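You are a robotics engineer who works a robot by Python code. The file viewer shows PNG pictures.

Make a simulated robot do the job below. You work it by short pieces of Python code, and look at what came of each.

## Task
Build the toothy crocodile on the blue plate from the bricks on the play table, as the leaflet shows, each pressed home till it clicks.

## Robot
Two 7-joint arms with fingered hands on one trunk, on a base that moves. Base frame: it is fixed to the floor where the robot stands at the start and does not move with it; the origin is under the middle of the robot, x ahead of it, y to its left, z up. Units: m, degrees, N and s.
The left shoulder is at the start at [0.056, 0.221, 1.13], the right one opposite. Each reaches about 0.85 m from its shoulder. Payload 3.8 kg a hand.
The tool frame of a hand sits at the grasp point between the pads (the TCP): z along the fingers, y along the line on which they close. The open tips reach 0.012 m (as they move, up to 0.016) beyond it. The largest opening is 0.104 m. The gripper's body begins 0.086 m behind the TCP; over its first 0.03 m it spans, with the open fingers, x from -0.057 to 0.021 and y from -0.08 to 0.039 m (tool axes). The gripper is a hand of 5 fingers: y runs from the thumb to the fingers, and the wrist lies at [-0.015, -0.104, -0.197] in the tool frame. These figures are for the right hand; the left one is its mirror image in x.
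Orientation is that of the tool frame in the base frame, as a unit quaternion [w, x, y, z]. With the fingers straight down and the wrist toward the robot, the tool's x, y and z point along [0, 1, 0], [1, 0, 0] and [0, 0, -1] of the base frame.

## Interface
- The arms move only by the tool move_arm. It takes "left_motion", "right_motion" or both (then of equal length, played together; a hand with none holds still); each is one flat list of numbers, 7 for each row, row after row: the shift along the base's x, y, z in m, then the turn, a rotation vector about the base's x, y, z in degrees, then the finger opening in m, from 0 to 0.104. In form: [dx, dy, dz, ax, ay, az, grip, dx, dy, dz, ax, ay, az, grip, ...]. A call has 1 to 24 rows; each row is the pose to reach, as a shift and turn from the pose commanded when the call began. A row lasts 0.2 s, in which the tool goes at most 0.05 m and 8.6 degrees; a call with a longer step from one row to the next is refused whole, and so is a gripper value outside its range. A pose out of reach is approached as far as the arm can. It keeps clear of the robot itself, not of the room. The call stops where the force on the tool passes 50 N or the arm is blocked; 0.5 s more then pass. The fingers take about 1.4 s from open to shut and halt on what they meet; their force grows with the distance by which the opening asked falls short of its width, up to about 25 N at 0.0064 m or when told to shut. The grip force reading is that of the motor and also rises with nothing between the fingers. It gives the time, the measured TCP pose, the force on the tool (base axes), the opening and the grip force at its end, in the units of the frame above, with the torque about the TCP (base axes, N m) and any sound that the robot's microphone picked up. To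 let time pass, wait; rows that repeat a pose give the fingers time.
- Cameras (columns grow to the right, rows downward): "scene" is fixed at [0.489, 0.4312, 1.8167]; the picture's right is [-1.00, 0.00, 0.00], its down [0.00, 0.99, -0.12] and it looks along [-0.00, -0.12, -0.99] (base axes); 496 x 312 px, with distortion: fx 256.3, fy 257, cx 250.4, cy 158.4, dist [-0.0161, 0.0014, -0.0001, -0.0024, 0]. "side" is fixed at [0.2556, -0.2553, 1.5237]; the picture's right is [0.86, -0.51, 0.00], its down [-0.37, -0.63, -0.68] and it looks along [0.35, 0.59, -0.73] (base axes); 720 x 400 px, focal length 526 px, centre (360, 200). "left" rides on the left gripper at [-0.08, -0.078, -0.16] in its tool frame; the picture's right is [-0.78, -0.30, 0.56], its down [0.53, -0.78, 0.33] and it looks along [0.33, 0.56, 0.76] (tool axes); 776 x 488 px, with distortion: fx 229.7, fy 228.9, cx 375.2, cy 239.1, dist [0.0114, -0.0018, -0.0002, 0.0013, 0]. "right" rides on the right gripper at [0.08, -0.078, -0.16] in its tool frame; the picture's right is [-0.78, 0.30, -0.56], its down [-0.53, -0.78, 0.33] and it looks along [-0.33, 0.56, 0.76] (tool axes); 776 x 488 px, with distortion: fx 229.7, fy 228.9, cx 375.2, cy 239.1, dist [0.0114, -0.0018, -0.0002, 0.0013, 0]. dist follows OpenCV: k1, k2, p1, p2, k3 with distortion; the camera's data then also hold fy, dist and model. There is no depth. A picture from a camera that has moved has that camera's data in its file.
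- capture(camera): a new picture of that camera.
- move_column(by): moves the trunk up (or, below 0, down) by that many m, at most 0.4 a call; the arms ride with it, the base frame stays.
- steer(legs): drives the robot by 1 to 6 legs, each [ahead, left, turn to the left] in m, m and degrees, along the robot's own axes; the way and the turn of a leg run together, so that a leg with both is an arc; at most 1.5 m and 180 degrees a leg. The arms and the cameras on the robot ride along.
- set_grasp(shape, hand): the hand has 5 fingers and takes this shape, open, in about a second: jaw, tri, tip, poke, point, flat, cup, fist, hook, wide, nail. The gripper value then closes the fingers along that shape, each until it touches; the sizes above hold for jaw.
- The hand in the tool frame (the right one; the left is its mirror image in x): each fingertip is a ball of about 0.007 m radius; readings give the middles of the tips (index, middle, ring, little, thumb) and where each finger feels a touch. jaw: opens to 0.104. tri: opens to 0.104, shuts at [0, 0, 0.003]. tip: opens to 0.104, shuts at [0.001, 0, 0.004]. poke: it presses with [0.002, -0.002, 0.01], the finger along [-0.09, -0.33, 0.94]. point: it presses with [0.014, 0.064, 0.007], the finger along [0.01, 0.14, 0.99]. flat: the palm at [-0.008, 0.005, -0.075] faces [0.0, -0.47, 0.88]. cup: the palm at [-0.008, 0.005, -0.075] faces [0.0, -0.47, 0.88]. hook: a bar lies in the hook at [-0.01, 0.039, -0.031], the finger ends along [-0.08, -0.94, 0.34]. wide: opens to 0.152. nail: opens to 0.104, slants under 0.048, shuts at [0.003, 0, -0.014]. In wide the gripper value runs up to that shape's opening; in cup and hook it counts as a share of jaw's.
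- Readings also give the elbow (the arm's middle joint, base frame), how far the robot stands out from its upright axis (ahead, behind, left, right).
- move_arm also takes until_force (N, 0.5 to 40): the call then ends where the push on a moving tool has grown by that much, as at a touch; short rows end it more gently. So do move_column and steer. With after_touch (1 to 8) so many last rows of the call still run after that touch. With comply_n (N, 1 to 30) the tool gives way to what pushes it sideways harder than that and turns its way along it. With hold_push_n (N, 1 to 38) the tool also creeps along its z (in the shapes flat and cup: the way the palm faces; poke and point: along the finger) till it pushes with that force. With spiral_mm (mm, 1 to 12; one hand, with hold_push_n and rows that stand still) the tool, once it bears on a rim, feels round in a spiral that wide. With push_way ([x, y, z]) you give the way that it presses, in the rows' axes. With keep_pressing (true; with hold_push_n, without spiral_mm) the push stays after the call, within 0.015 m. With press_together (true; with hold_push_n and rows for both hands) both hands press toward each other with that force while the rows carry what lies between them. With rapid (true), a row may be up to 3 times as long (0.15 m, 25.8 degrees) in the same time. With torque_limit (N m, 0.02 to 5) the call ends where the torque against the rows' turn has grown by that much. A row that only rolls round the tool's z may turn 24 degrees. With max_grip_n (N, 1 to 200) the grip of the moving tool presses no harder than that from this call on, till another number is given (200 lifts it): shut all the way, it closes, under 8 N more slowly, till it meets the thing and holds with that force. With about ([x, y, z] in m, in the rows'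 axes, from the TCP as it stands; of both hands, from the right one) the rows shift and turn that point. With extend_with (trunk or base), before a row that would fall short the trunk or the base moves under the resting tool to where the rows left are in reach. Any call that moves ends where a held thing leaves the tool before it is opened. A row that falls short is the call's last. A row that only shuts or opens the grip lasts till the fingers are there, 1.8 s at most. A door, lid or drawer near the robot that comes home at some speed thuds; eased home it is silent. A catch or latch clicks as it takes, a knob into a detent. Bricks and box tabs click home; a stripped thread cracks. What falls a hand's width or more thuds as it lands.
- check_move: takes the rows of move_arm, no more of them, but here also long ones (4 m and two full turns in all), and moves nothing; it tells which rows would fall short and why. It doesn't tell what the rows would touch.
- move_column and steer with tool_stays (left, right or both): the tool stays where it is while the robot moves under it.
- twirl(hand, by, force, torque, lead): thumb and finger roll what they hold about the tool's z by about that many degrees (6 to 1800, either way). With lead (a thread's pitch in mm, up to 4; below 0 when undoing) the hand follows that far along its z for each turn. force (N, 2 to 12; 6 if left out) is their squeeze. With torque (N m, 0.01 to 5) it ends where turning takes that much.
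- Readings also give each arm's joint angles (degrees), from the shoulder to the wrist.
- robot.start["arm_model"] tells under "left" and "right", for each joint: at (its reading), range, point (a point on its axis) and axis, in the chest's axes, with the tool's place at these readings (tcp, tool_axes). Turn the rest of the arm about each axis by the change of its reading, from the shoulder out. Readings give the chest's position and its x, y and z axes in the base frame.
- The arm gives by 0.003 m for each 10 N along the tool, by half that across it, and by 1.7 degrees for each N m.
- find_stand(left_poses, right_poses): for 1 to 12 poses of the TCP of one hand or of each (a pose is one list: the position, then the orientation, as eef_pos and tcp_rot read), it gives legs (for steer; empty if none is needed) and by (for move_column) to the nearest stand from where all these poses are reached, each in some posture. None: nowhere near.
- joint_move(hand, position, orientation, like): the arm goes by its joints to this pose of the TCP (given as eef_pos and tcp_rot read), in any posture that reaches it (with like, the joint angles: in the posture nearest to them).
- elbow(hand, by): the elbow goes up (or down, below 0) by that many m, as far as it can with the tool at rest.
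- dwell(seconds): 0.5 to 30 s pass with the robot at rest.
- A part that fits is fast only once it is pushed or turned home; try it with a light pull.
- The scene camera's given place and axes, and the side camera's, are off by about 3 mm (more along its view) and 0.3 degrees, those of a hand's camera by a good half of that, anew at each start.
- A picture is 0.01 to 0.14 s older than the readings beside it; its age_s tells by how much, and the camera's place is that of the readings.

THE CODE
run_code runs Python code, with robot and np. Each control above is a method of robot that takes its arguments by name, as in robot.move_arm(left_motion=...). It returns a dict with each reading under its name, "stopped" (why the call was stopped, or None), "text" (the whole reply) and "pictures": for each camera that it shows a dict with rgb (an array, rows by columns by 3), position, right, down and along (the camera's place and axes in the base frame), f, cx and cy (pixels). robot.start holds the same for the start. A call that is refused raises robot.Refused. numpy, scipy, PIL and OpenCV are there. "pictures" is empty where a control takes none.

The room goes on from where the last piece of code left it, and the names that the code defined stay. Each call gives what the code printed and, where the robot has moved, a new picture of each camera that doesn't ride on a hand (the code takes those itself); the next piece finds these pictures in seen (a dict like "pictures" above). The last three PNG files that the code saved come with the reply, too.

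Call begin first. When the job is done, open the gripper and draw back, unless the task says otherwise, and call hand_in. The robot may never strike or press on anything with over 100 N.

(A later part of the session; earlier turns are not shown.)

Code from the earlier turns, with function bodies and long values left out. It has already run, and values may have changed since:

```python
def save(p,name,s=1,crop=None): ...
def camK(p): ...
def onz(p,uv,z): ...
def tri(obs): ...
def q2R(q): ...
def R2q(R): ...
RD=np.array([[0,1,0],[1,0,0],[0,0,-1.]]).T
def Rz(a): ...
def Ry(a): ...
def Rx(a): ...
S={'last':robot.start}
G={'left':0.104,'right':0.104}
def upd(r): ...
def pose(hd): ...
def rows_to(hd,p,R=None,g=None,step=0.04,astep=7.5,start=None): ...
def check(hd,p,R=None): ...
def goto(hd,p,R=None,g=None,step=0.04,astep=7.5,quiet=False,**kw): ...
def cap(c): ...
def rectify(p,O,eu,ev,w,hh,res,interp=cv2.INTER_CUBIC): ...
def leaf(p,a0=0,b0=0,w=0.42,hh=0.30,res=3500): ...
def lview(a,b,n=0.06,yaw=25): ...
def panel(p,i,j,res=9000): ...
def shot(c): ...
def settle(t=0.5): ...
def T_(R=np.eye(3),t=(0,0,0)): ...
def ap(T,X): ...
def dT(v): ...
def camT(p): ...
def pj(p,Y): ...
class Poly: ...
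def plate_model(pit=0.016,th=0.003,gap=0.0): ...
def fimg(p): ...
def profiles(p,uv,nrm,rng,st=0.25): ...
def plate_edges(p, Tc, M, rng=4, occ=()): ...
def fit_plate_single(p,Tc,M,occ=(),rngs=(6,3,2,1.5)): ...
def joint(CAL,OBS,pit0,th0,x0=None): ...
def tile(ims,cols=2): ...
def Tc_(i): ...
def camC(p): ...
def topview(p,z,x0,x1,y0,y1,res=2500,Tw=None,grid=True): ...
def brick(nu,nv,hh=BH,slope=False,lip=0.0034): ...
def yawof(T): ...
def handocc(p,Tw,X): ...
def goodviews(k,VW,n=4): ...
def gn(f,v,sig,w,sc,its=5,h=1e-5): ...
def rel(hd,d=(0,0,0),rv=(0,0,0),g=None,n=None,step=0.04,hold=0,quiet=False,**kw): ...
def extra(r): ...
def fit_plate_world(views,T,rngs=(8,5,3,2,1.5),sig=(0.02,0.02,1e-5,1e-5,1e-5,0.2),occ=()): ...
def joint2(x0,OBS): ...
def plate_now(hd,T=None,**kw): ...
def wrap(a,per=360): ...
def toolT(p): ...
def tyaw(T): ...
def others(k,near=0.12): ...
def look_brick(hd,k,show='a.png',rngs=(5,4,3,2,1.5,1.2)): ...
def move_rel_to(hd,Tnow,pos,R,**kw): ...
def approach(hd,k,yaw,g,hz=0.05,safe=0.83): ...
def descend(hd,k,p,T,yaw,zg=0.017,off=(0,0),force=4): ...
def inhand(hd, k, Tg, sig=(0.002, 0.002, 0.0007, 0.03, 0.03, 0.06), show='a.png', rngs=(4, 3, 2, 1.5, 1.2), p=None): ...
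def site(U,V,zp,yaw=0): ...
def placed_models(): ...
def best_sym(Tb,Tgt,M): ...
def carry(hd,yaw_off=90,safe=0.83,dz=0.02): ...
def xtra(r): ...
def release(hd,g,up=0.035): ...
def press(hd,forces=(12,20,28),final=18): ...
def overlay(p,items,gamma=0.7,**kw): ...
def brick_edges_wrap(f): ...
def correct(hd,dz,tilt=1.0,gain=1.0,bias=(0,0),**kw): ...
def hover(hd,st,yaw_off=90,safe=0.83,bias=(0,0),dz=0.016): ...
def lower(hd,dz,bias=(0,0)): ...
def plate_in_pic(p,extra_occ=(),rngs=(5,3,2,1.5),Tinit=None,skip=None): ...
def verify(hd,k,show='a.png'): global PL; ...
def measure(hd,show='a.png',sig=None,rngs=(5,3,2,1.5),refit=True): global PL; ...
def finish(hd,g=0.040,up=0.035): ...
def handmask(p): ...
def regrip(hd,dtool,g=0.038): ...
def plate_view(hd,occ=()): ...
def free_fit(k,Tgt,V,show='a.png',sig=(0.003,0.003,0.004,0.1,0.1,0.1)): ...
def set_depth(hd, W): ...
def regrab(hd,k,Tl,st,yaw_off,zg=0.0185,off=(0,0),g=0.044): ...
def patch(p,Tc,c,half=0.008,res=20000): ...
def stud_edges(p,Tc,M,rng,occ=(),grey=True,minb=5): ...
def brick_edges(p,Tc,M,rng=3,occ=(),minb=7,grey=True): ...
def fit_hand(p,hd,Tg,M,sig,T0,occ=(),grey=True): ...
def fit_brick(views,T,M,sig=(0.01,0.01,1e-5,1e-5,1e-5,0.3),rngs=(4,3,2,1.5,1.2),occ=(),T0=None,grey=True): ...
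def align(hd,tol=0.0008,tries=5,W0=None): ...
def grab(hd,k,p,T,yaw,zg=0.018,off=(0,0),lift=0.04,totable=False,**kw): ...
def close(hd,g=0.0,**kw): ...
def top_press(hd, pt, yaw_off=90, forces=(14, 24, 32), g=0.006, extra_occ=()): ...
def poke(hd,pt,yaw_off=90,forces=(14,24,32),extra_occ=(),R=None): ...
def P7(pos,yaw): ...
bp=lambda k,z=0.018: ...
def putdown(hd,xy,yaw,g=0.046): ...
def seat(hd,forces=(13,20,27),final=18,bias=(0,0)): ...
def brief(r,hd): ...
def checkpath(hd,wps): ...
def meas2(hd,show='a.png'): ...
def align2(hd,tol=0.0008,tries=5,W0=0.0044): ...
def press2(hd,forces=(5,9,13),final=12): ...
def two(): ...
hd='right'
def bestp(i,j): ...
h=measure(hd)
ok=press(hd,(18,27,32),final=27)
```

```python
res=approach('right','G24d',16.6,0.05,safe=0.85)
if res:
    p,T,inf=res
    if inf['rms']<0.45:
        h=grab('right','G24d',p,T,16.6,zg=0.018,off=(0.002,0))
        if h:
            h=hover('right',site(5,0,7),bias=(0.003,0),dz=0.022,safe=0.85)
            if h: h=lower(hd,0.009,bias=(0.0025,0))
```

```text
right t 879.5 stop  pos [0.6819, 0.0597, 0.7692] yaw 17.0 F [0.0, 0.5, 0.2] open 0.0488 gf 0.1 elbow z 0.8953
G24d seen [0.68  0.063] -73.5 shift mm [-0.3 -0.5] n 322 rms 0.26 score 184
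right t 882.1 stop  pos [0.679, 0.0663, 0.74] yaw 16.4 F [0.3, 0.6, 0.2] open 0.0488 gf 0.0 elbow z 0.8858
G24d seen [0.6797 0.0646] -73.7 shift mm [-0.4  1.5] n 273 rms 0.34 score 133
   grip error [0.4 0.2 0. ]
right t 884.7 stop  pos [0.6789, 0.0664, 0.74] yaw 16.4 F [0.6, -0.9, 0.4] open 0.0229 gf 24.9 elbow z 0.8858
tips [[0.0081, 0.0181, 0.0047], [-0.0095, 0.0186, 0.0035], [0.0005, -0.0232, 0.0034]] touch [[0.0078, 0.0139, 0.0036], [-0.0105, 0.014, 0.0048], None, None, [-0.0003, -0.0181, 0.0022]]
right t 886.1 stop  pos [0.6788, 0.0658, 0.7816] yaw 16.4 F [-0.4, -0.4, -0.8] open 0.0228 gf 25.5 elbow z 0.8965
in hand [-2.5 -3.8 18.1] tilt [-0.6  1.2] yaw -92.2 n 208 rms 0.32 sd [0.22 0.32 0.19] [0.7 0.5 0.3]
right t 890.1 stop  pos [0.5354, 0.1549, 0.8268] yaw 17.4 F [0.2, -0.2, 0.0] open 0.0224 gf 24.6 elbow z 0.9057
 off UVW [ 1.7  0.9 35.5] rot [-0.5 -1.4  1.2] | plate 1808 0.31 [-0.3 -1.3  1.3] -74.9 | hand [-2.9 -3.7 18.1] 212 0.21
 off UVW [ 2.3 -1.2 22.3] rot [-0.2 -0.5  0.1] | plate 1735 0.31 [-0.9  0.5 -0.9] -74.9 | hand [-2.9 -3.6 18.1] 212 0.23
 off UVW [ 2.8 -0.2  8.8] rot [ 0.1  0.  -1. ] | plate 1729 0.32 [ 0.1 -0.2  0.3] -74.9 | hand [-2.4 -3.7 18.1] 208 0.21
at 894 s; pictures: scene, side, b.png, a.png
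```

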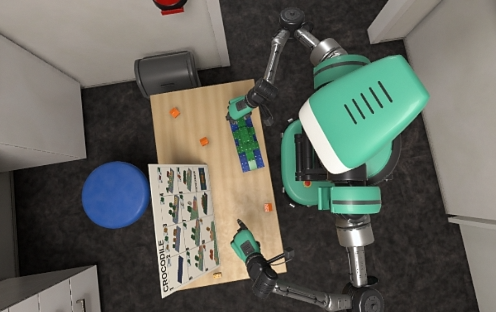

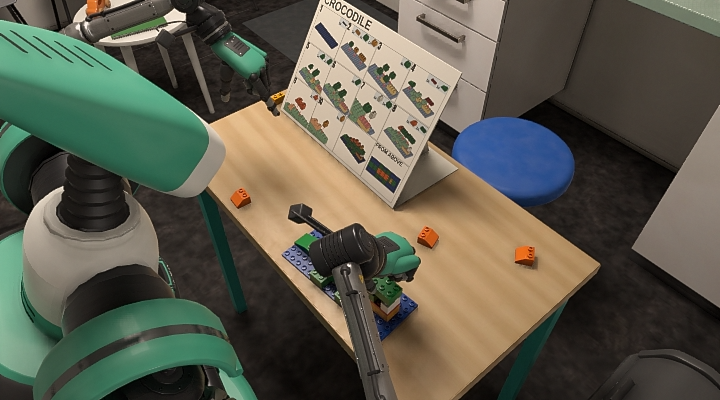

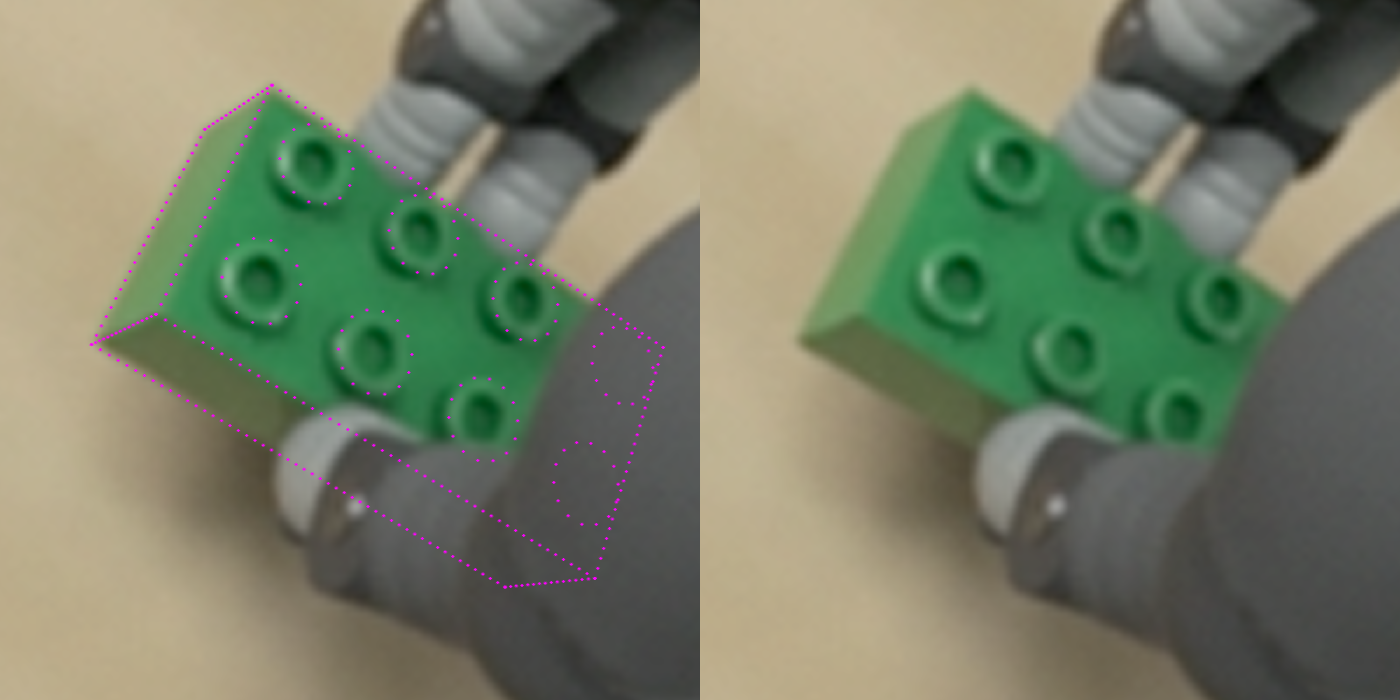

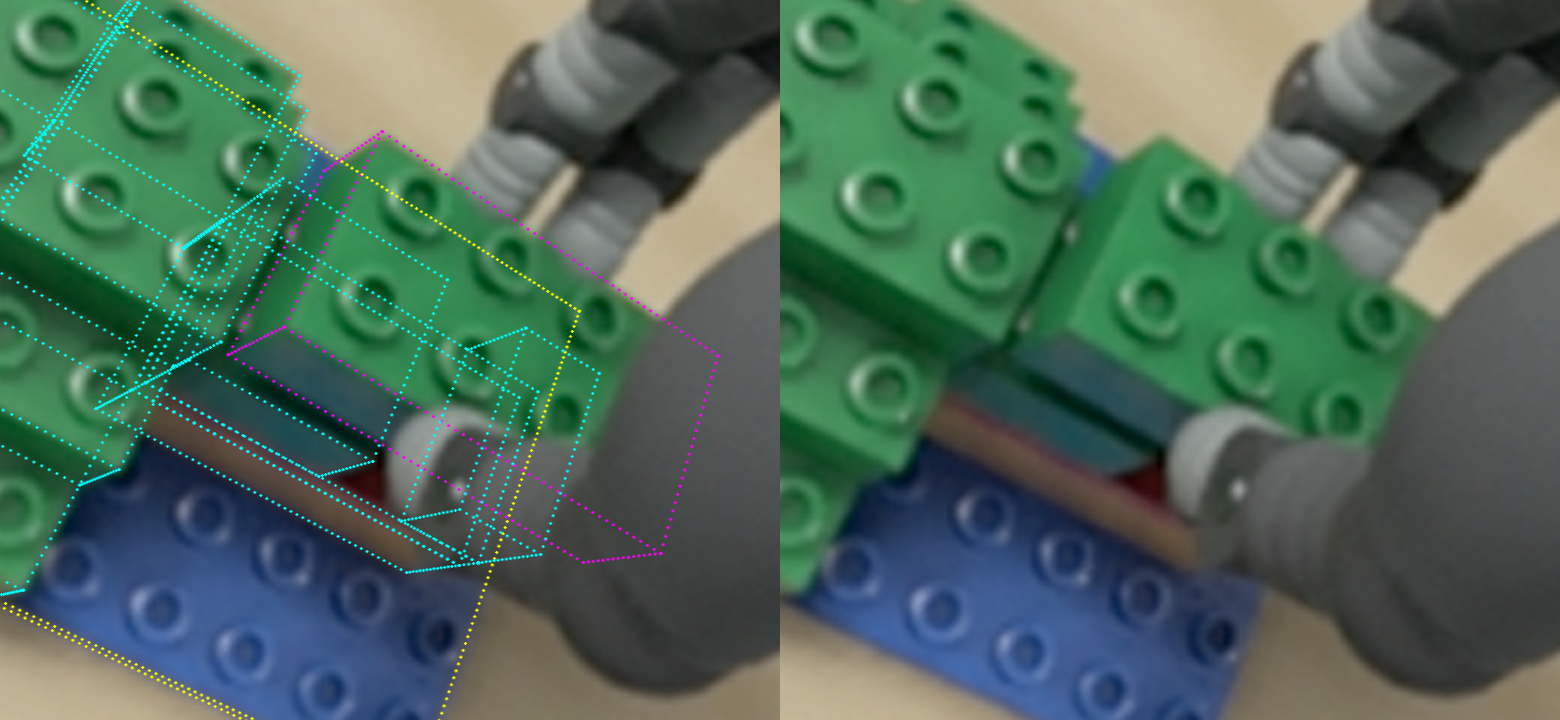

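```python
ok=seat(hd,forces=(18,25,31),final=25,bias=(0.0003,0)); print(ok)
if ok: p=finish(hd,g=0.036)
```

```text
off UVW [0.8 0.7 8.3] rot [-0.  -0.1 -0.2] | plate 1733 0.31 [3.5 0.4 0.3] -74.9 | hand [-2.5 -3.7 18.1] 183 0.21
right t 897.0 stop stopped in row 6 (right hand): the force on the tool changed pos [0.535, 0.1541, 0.7952] yaw 17.2 F [0.3, 0.4, 1.4] open 0.0221 gf 24.7 elbow z 0.8944
 off UVW [0.1 1.  4.3] rot [-0.  -0.4  0.2] | plate 1617 0.31 [-3.8  0.   0.5] -74.8 | hand [-2.5 -3.6 18.1] 173 0.18
 off UVW [0.1 0.5 4. ] rot [ 0.1 -0.4  0.5] | plate 1713 0.30 [ 1.9 -0.   0.1] -74.8 | hand [-2.7 -3.5 18.1] 173 0.20
right t 900.8 stop  pos [0.5338, 0.155, 0.789] yaw 17.0 F [-2.3, -1.2, 17.8] open 0.023 gf 24.7 elbow z 0.8957
   heard: click moment [-0.01, 0.1, -0.1]
right t 902.2 stop  pos [0.5351, 0.1544, 0.7878] yaw 17.0 F [-2.1, -1.8, 24.6] open 0.0242 gf 25.1 elbow z 0.8917
   heard: None
 off UVW [ 1.2  1.3 -2.1] rot [ 0.9 -1.  -0.4] | plate 1599 0.31 [-0.8  0.1 -1.5] -74.9 | hand [-3.8 -3.5 17.9] 147 0.25
True
right t 905.1 stop  pos [0.5324, 0.1545, 0.7895] yaw 17.1 F [0.6, 0.4, 0.1] open 0.0367 gf 0.1 elbow z 0.8931
{}
verify G24d height off -0.26 mm rot [-0.1  0.2 -0. ] n 255 rms 0.16 | plate [0.513  0.2275] -74.76 1754 0.35
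at 908 s; pictures: scene, side, a.png, c.png
```

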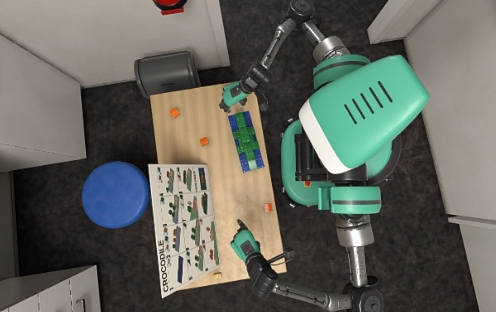

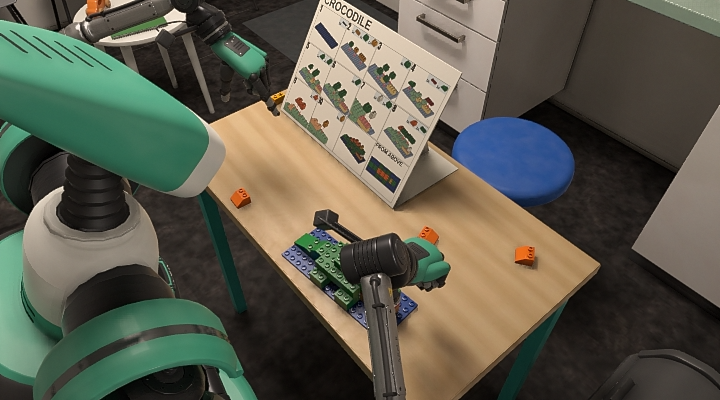

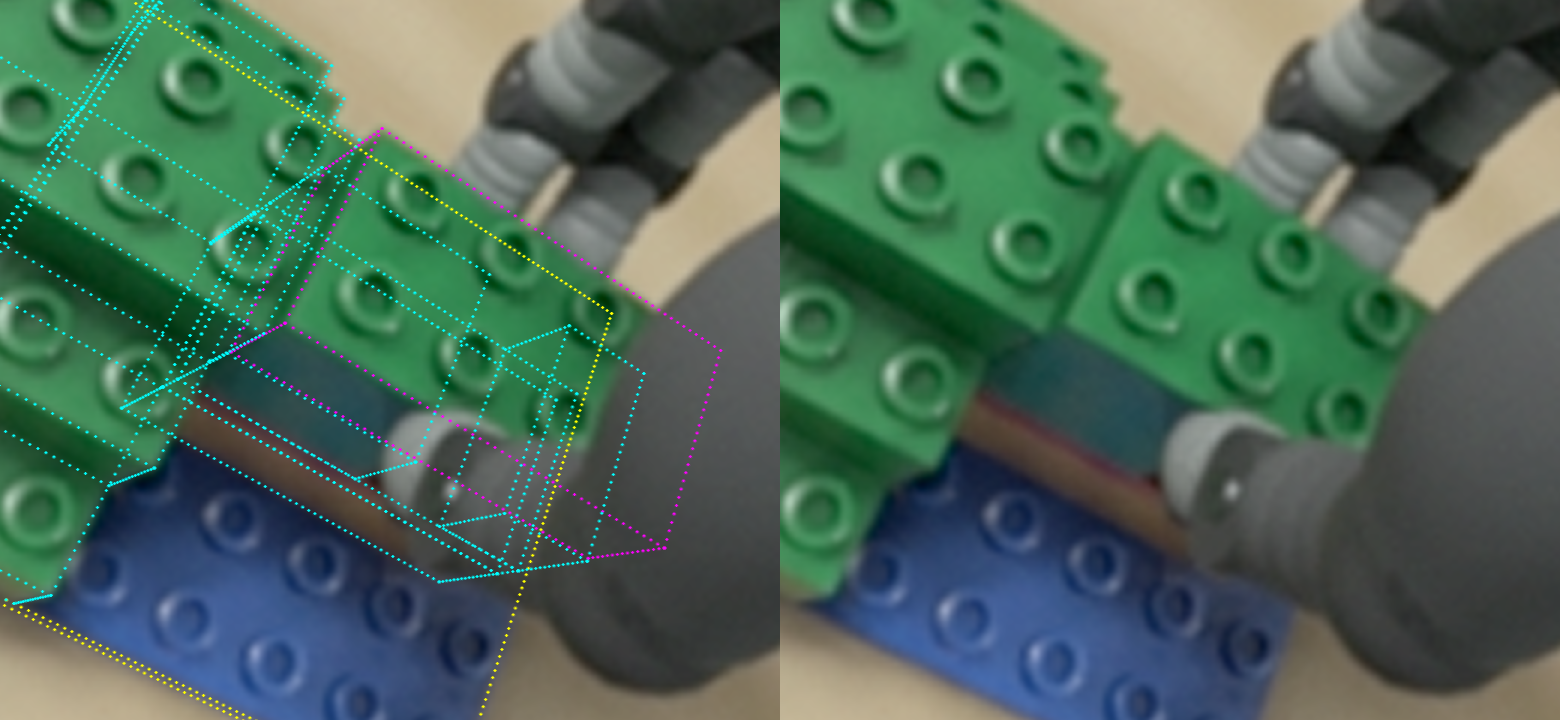

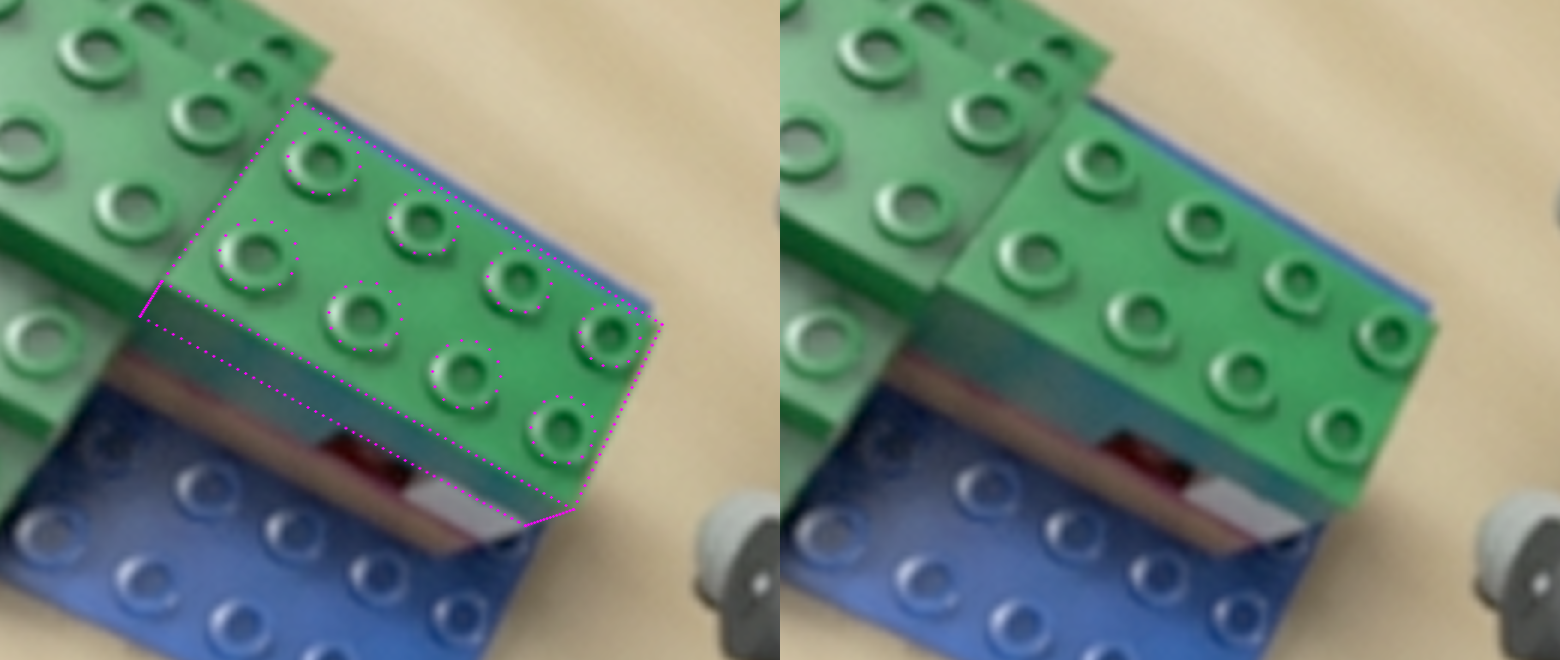

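```python
goto(hd,pose(hd)[0]*[1,1,0]+[0,0,0.86],quiet=True); goto(hd,[0.68,0.07,0.86],Rz(30)@RD,quiet=True)
r=upd(robot.set_grasp(shape='tip',hand='right')); G['right']=0.104
res=approach('right','O2',44,0.05,safe=0.84)
if res:
    p,T,inf=res; save(p['ov'],'c.png')
    if inf['rms']<0.45: h=grab('right','O2',p,T,44,zg=0.018,off=(-0.0035,0))
```

```text
right t 913.0 stop  pos [0.8228, 0.0996, 0.772] yaw 44.0 F [0.0, -0.3, -0.5] open 0.0492 gf 0.1 elbow z 0.9156
O2 seen [0.8215 0.1011] -45.5 shift mm [-1.3 -0.4] n 210 rms 0.25 score 124
right t 915.6 stop  pos [0.822, 0.0973, 0.7397] yaw 44.6 F [-0.2, -0.9, 0.4] open 0.0492 gf 0.1 elbow z 0.8992
O2 seen [0.8229 0.101 ] -45.2 shift mm [ 1.4 -0.1] n 222 rms 0.24 score 136
   grip error [-0.6  2.3 -0.2]
O2 seen [0.8228 0.1012] -45.2 shift mm [1.3 0.1] n 224 rms 0.25 score 136
   grip error [ 0.1  0.3 -1.8]
O2 seen [0.8229 0.1015] -45.1 shift mm [1.3 0.5] n 226 rms 0.22 score 136
   grip error [-0.2  0.1  0.3]
right t 920.2 stop  pos [0.8237, 0.0996, 0.7403] yaw 44.6 F [0.1, -1.1, -0.2] open 0.0254 gf 25.1 elbow z 0.9006
tips [[-0.0005, 0.0187, 0.0033], [-0.0088, -0.0038, -0.0532], [0.0001, -0.0204, 0.0034]] touch [[0.0001, 0.0159, 0.0027], None, None, None, [-0.001, -0.0157, 0.003]]
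right t 921.8 stop  pos [0.825, 0.0973, 0.7803] yaw 44.6 F [0.8, 0.8, 0.4] open 0.0252 gf 24.8 elbow z 0.9168
in hand [ 3.3 -1.3 18.3] tilt [-0.3 -0.6] yaw -91.8 n 161 rms 0.24 sd [0.23 0.28 0.2 ] [0.9 0.8 0.6]
at 922 s; pictures: scene, side, a.png, c.png, b.png
```

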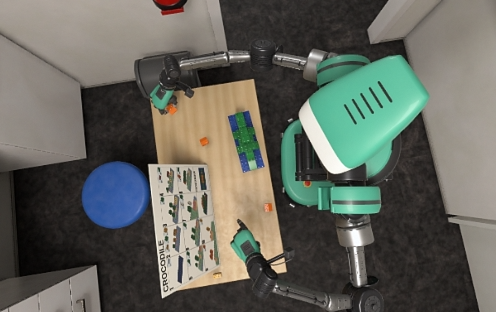

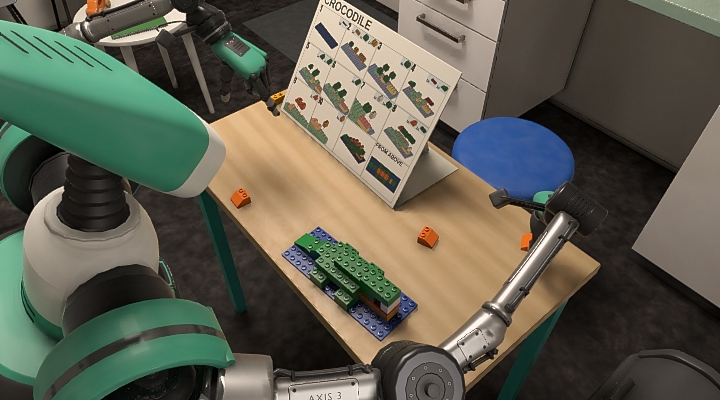

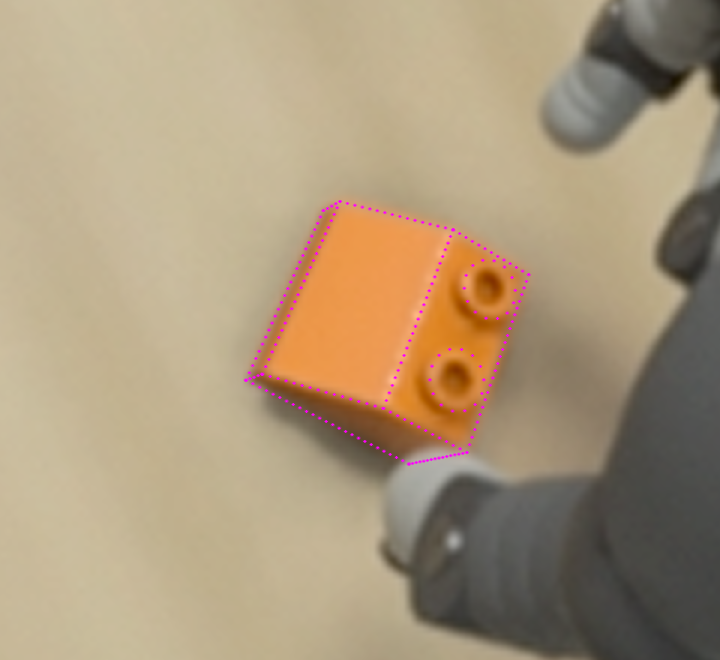

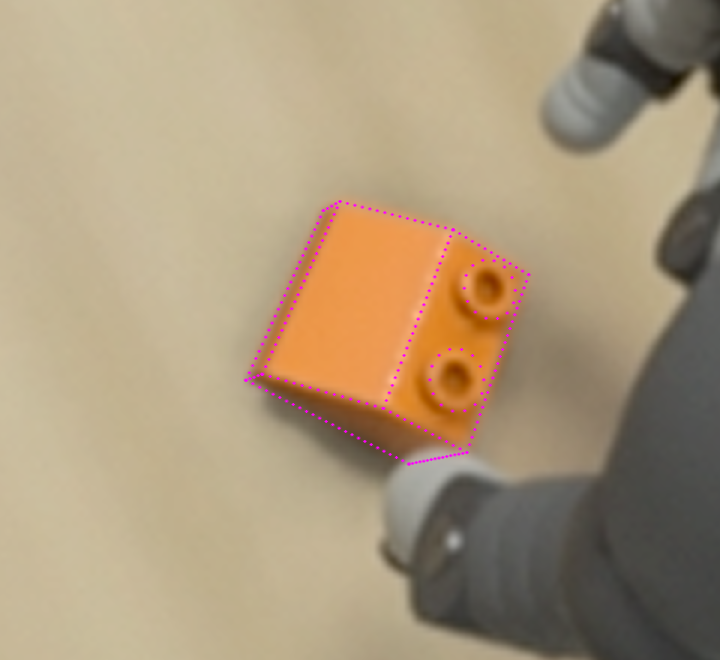

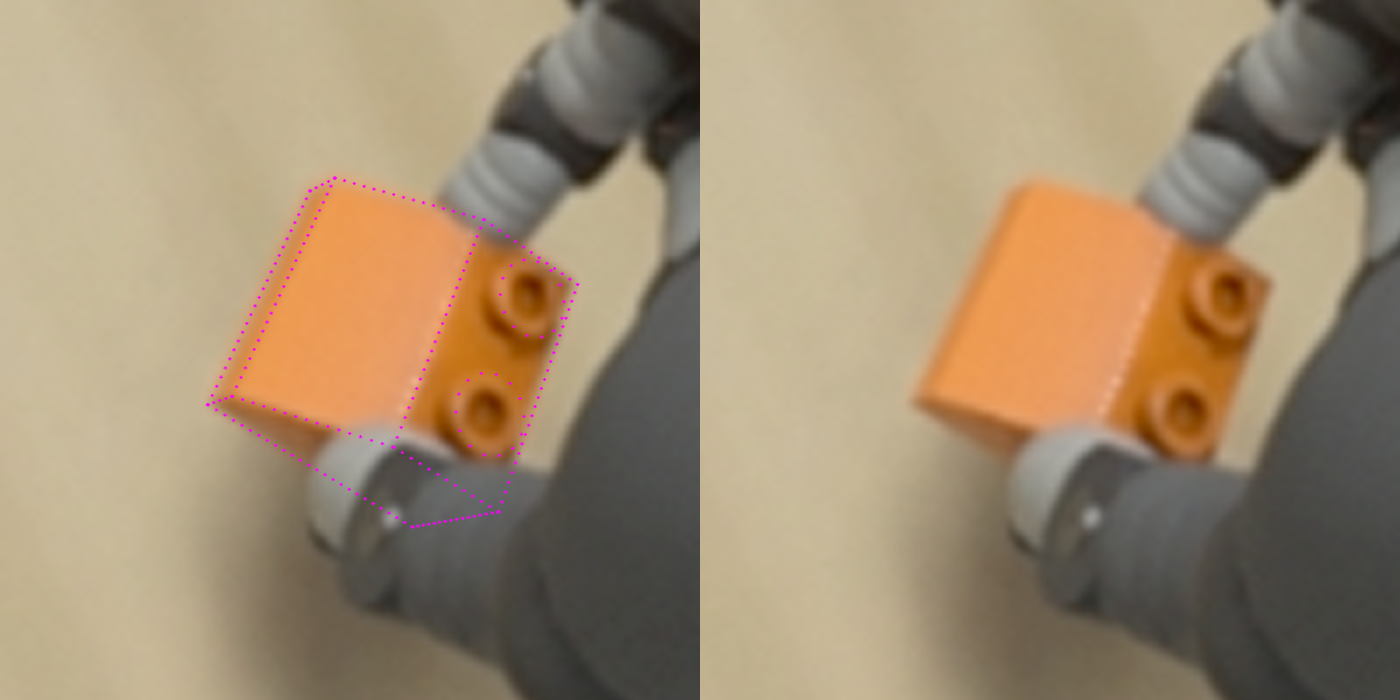

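```python
h=hover('right',site(-2,0,6),bias=(-0.003,0),dz=0.028,safe=0.86)
if h: h=lower(hd,0.0105,bias=(-0.003,0))
```

```text
right t 926.4 stop  pos [0.5046, 0.258, 0.8185] yaw 17.1 F [-0.4, -0.3, -0.3] open 0.0251 gf 25.3 elbow z 0.9168
 off UVW [-0.6  1.9 33.7] rot [-0.4  1.   1.5] | plate 1584 0.32 [-1.5 -0.5  1.4] -74.8 | hand [ 2.8 -1.4 18.3] 155 0.23
 off UVW [-2.8 -0.5 28.5] rot [0.1 0.4 0.1] | plate 1527 0.34 [0.6 0.2 1.1] -74.9 | hand [ 2.8 -1.4 18.3] 160 0.26
 off UVW [-3.9  3.1  9.1] rot [0.4 0.6 0.3] | plate 1386 0.35 [-0.7  0.6  1.2] -74.8 | hand [ 2.9 -1.2 18.3] 161 0.24
at 931 s; pictures: scene, side, a.png
```

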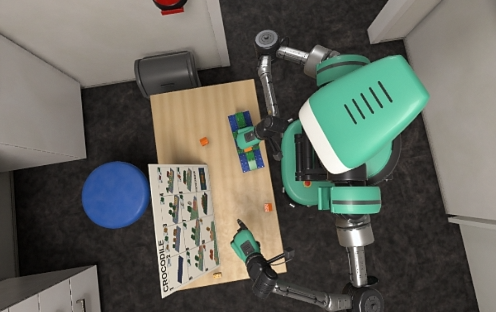

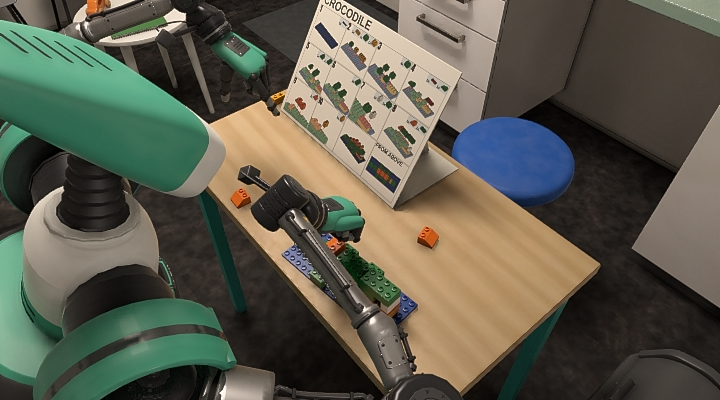

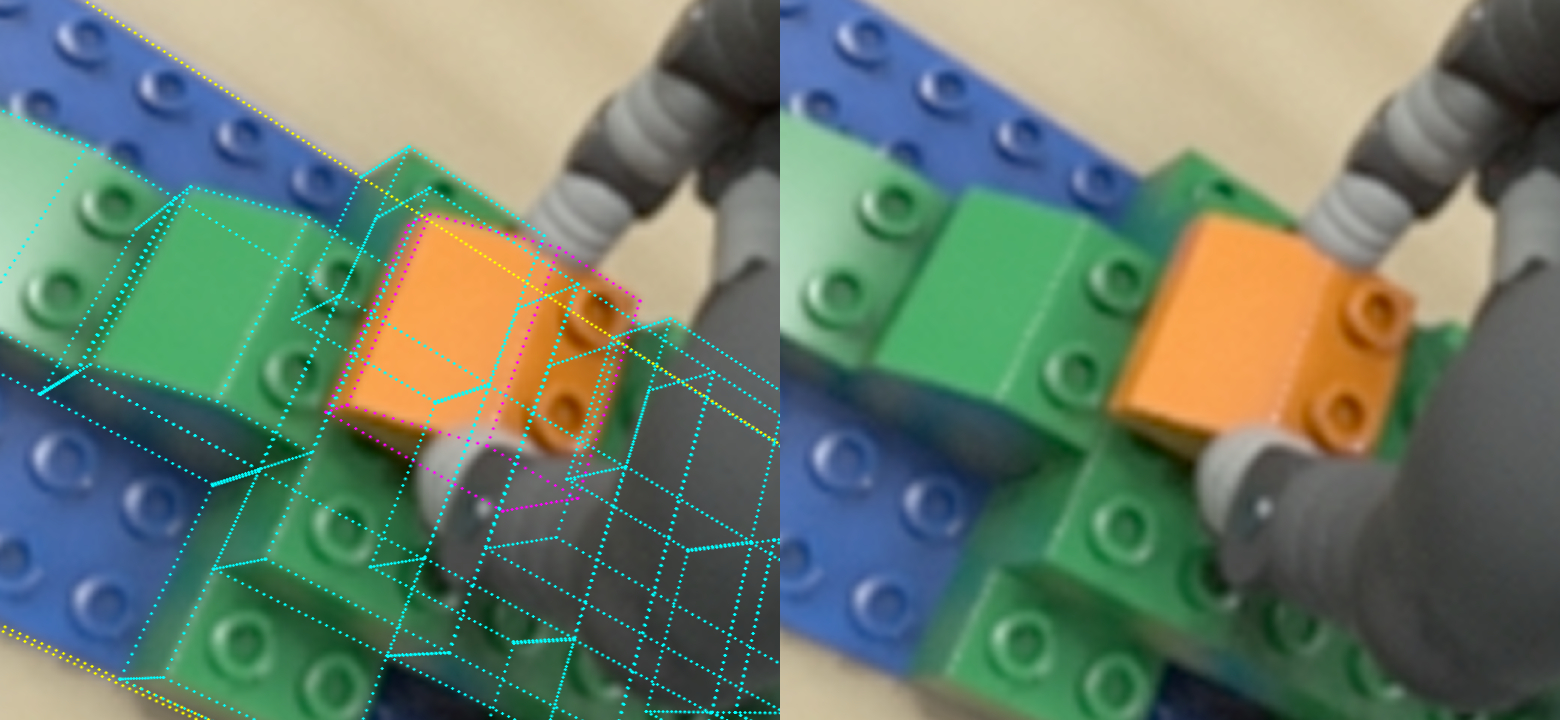

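```python
correct(hd,0.009,tilt=0.3,quiet=True,until_force=3,bias=(-0.001,0)); settle(); h=measure(hd,show=None)
ok=seat(hd,forces=(13,19,25),final=16,bias=(-0.0003,0)); print(ok,S['last'].get('right_touch'))
```

```text
off UVW [-1.  -0.3  9.5] rot [-0.1  0.2 -0.3] | plate 1333 0.30 [ 0.  -0.6  0.6] -74.8 | hand [ 2.9 -1.2 18.3] 160 0.24
 off UVW [0.4 0.7 7.4] rot [-0.   0.4  0.2] | plate 1349 0.31 [-0.4  1.5  0.9] -74.8 | hand [ 3.  -1.2 18.3] 160 0.26
right t 935.0 stop stopped in row 7 (right hand): the force on the tool changed pos [0.5031, 0.2575, 0.7872] yaw 15.7 F [-1.0, -0.4, 0.7] open 0.0251 gf 25.1 elbow z 0.9082
 off UVW [0.1 0.1 2.8] rot [-0.2  0.3 -0.2] | plate 1364 0.35 [ 0.3 -0.   1.3] -74.7 | hand [ 2.7 -0.8 18.3] 162 0.32
right t 937.3 stop  pos [0.502, 0.2579, 0.7843] yaw 15.5 F [-0.5, -2.0, 11.7] open 0.0252 gf 24.8 elbow z 0.9034
   heard: click moment [-0.01, 0.0, -0.08]
right t 938.7 stop  pos [0.5019, 0.258, 0.784] yaw 15.5 F [-0.3, -1.7, 15.4] open 0.0251 gf 25.1 elbow z 0.9033
   heard: None
 off UVW [ 0.7  1.1 -1.8] rot [1.1 1.1 1.1] | plate 1176 0.28 [-0.8  0.4  0.8] -74.6 | hand [ 2.2  0.  18.2] 110 0.22
True [[-0.0001, 0.0156, 0.0031], None, None, None, [-0.0005, -0.0144, 0.0022]]
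at 939 s; pictures: scene, side, a.png
```

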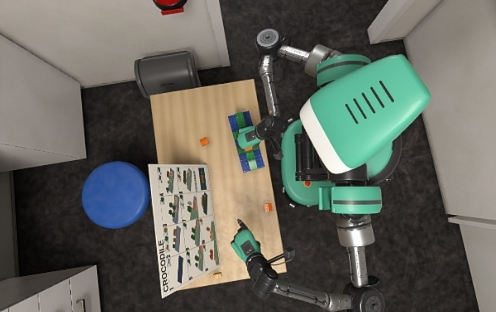

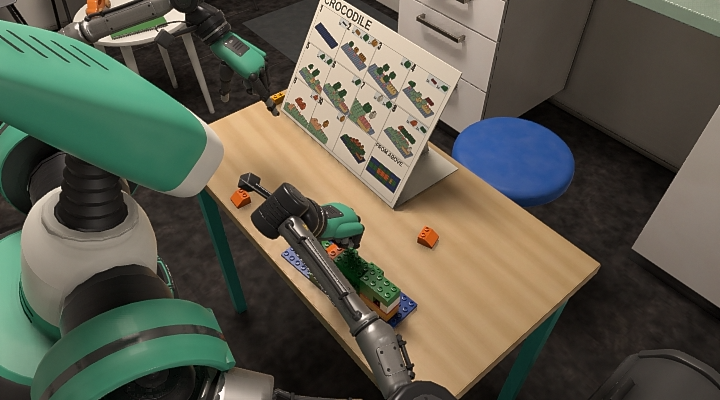

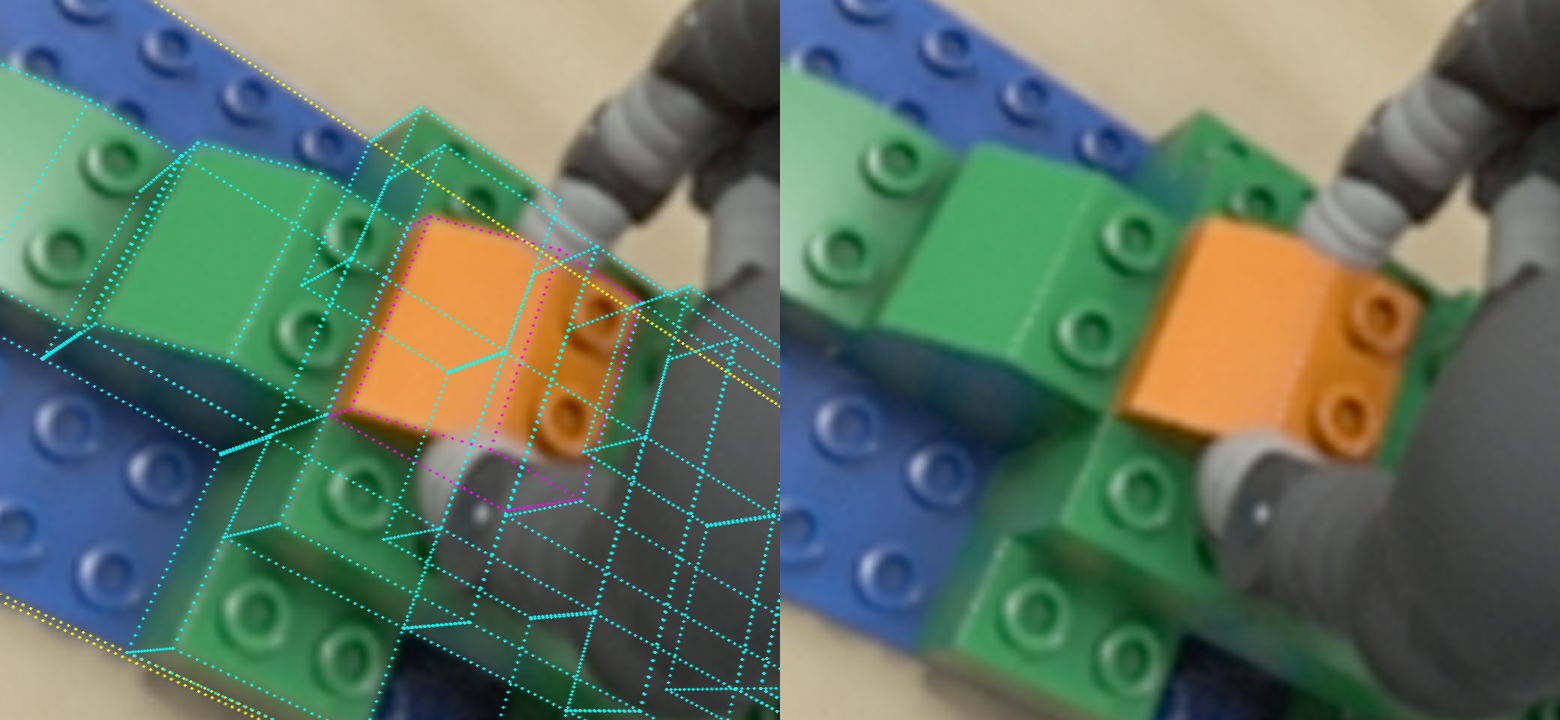

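```python
p=finish(hd,g=0.036)
goto(hd,pose(hd)[0]*[1,1,0]+[0,0,0.86],quiet=True)
print(checkpath('right',[((0.693,0.228,0.84),28.6),((0.693,0.228,0.738),28.6),((0.66,0.12,0.82),28.6),((0.66,0.12,0.82),115),((0.66,0.12,0.738),115),((0.66,0.12,0.82),115),((0.66,0.12,0.82),20),((0.66,0.12,0.82),-65),((0.66,0.12,0.738),-65),((0.66,0.12,0.86),-65),((0.66,0.12,0.86),15),((0.52,0.2,0.86),15)]))
```

```text
right t 941.4 stop  pos [0.5039, 0.2577, 0.7835] yaw 15.7 F [0.4, 0.7, 0.2] open 0.0387 gf 0.1 elbow z 0.9041
{}
verify O2 height off 0.29 mm rot [ 0.2 -0.1  0.1] n 230 rms 0.23 | plate [0.51   0.2282] -74.60 1533 0.28
every row is in reach
right fingertips at the last pose, as now bent (base frame): [[0.544, 0.205, 0.855], [0.518, 0.19, 0.906], [0.519, 0.173, 0.915], [0.521, 0.162, 0.921], [0.494, 0.192, 0.856]]
at 945 s; pictures: scene, side, c.png
```

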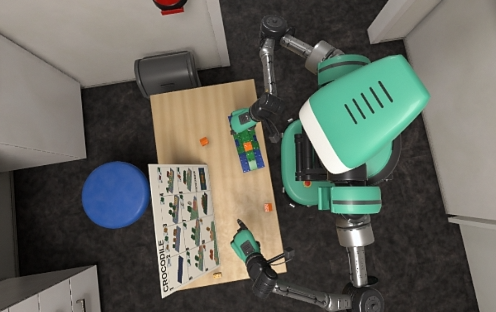

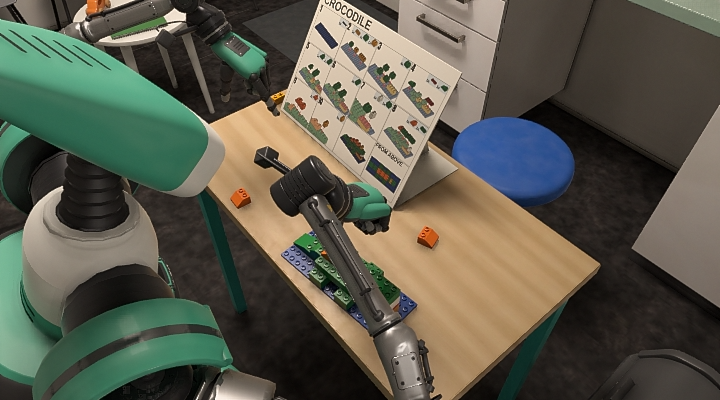

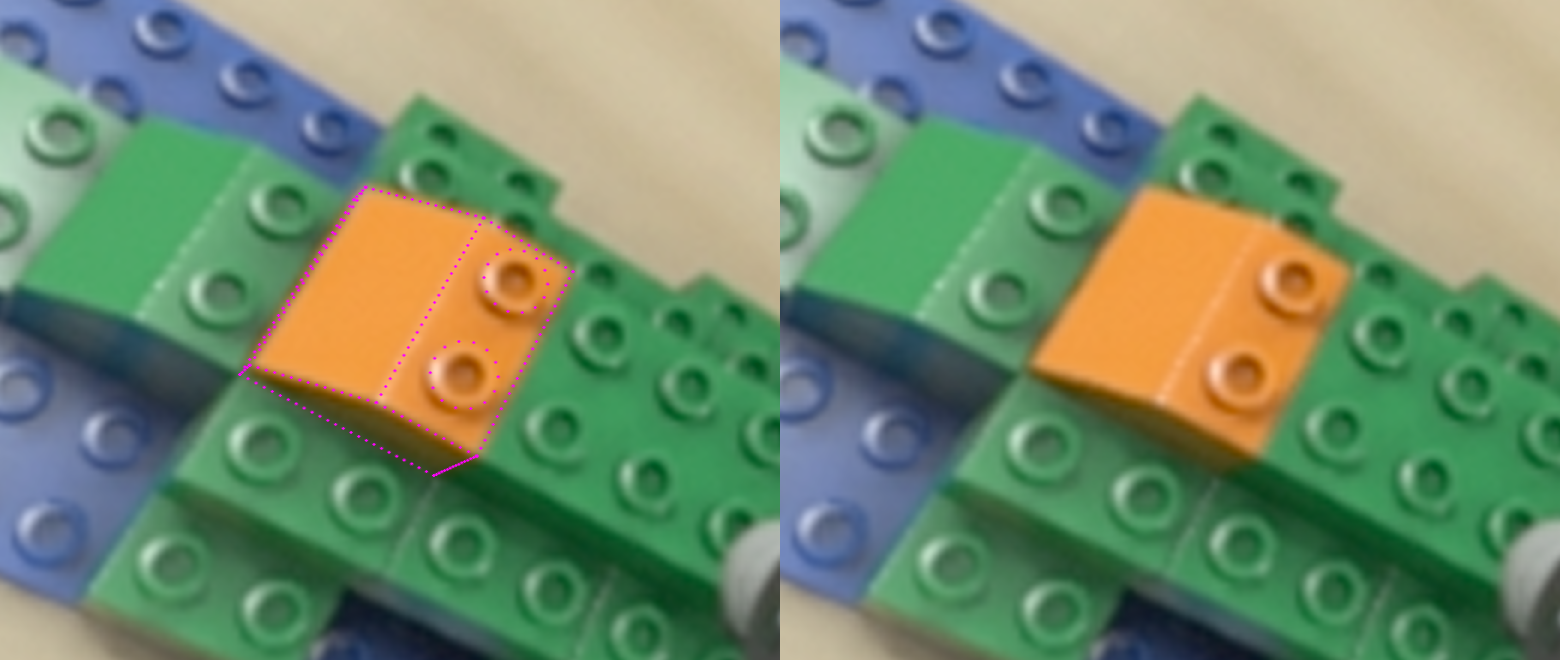

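```python
goto(hd,(0.693,0.228,0.85),Rz(28.6)@RD,g=0.05); 
r=upd(robot.elbow(hand='right',by=0.05)); print(r['right_elbow'],r['right_joint angles'])
res=approach('right','O3',28.6,0.05,safe=0.84)
if res:
    p,T,inf=res; print(S['last']['right_elbow'])
    if inf['rms']<0.45: h=grab('right','O3',p,T,28.6,zg=0.016,off=(0.002,0)); print(S['last']['right_elbow'])
```

```text
right t 946.7 stop  pos [0.6912, 0.2265, 0.853] yaw 28.4 F [0.3, 0.0, -0.4] open 0.0499 gf 0.0 elbow z 0.9339
[0.4294, -0.106, 0.9908] [109.8, 36.1, -79.2, 98.3, 70.1, -69.9, 35.6]
right t 949.2 stop  pos [0.6955, 0.2296, 0.7668] yaw 29.1 F [0.3, -0.6, -0.4] open 0.0499 gf 0.2 elbow z 0.9545
O3 seen [0.6917 0.227 ] 118.4 shift mm [-1.  -0.7] n 220 rms 0.28 score 121
[0.4288, -0.1069, 0.958]
right t 951.8 stop  pos [0.6904, 0.2307, 0.7411] yaw 28.6 F [-0.3, -0.1, -0.2] open 0.0499 gf 0.0 elbow z 0.9413
O3 seen [0.6918 0.2285] 118.4 shift mm [0.1 1.5] n 231 rms 0.27 score 117
   grip error [0.5 1.9 3.1]
O3 seen [0.693  0.2284] 118.3 shift mm [1.3 1.4] n 233 rms 0.23 score 118
   grip error [-0.4 -0.6 -0.1]
right t 955.6 stop  pos [0.6894, 0.2312, 0.738] yaw 28.6 F [-0.5, 1.1, -0.5] open 0.0254 gf 25.2 elbow z 0.9397
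tips [[0.0005, 0.0187, 0.0029], [-0.0078, -0.0036, -0.056], [0.0005, -0.0206, 0.0029]] touch [[0.0, 0.0152, 0.003], None, None, None, [0.0003, -0.0171, 0.0029]]
right t 957.1 stop  pos [0.6894, 0.2316, 0.7762] yaw 28.6 F [0.1, 0.0, -0.1] open 0.0253 gf 24.9 elbow z 0.9599
in hand [-2.1 -2.3 15.9] tilt [0.  0.4] yaw 90.1 n 175 rms 0.24 sd [0.18 0.25 0.2 ] [0.6 0.5 0.5]
[0.426, -0.1095, 0.9599]
at 958 s; pictures: scene, side, a.png, b.png
```

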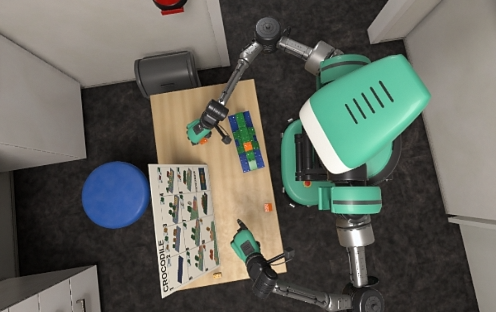

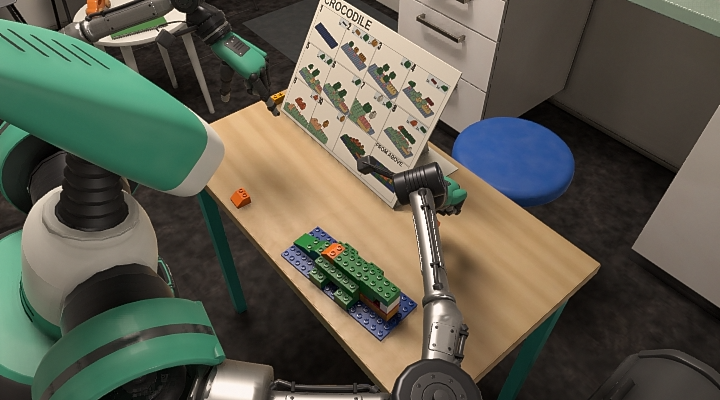

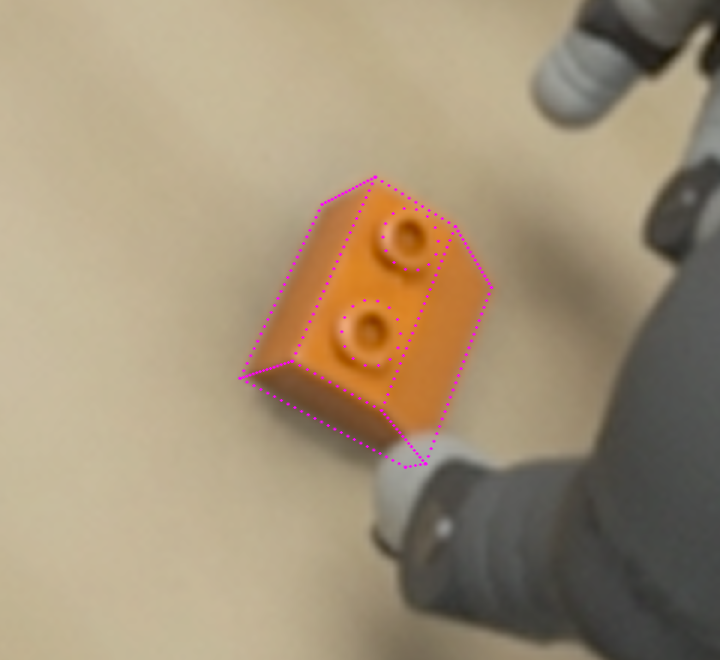

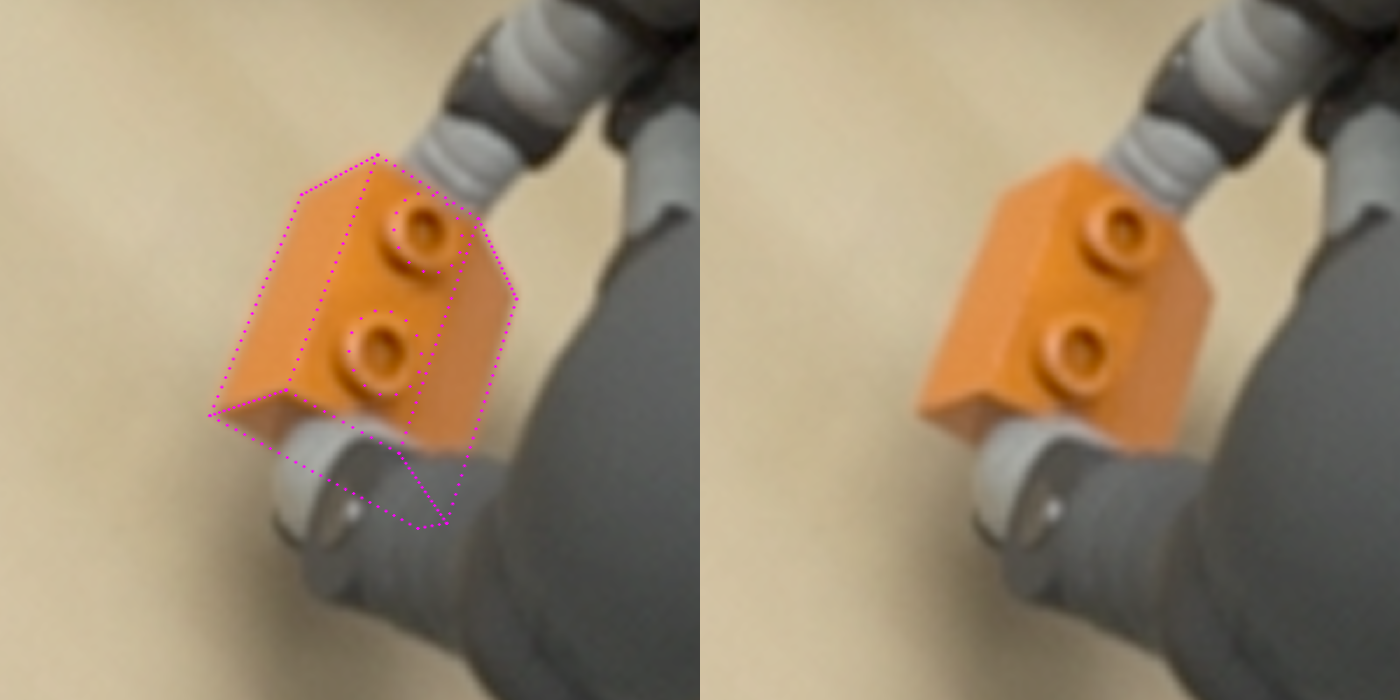

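```python
ck=checkpath('right',[((0.67,0.12,0.81),28.6),((0.67,0.12,0.81),115),((0.67,0.12,0.736),115),((0.67,0.12,0.82),115),((0.67,0.12,0.82),20),((0.67,0.12,0.82),-65),((0.67,0.12,0.738),-65)]); print(ck)
if 'every row' in ck:
    goto(hd,(0.67,0.12,0.81),quiet=True)
    putdown(hd,(0.67,0.12),115,g=0.046); print(S['last']['right_elbow'])
    goto(hd,(0.67,0.12,0.83),quiet=True); goto(hd,(0.67,0.12,0.83),Rz(20)@RD,quiet=True); goto(hd,(0.67,0.12,0.83),Rz(-65)@RD); print(S['last']['right_elbow'],S['last']['right_joint angles'])
```

```text
every row is in reach
right fingertips at the last pose, as now bent (base frame): [[0.679, 0.102, 0.736], [0.663, 0.117, 0.798], [0.646, 0.112, 0.805], [0.635, 0.108, 0.81], [0.662, 0.138, 0.736]]
right t 965.9 stop stopped in row 8 (right hand): the force on the tool changed pos [0.669, 0.1224, 0.7365] yaw 114.7 F [0.4, 0.5, 1.6] open 0.0249 gf 24.5 elbow z 0.9325
O3 seen [0.6721 0.1204] -154.4 shift mm [ 1.  -0.6] n 199 rms 0.34 score 98
[0.4269, -0.1056, 0.9421]
right t 976.7 stop  pos [0.6673, 0.119, 0.8286] yaw -65.0 F [0.3, 0.3, 0.9] open 0.0466 gf 0.0 elbow z 1.02
[0.4431, -0.0762, 1.02] [118.4, 29.5, -93.3, 94.4, 67.0, -112.7, 123.6]
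at 977 s; pictures: scene, side, a.png
```

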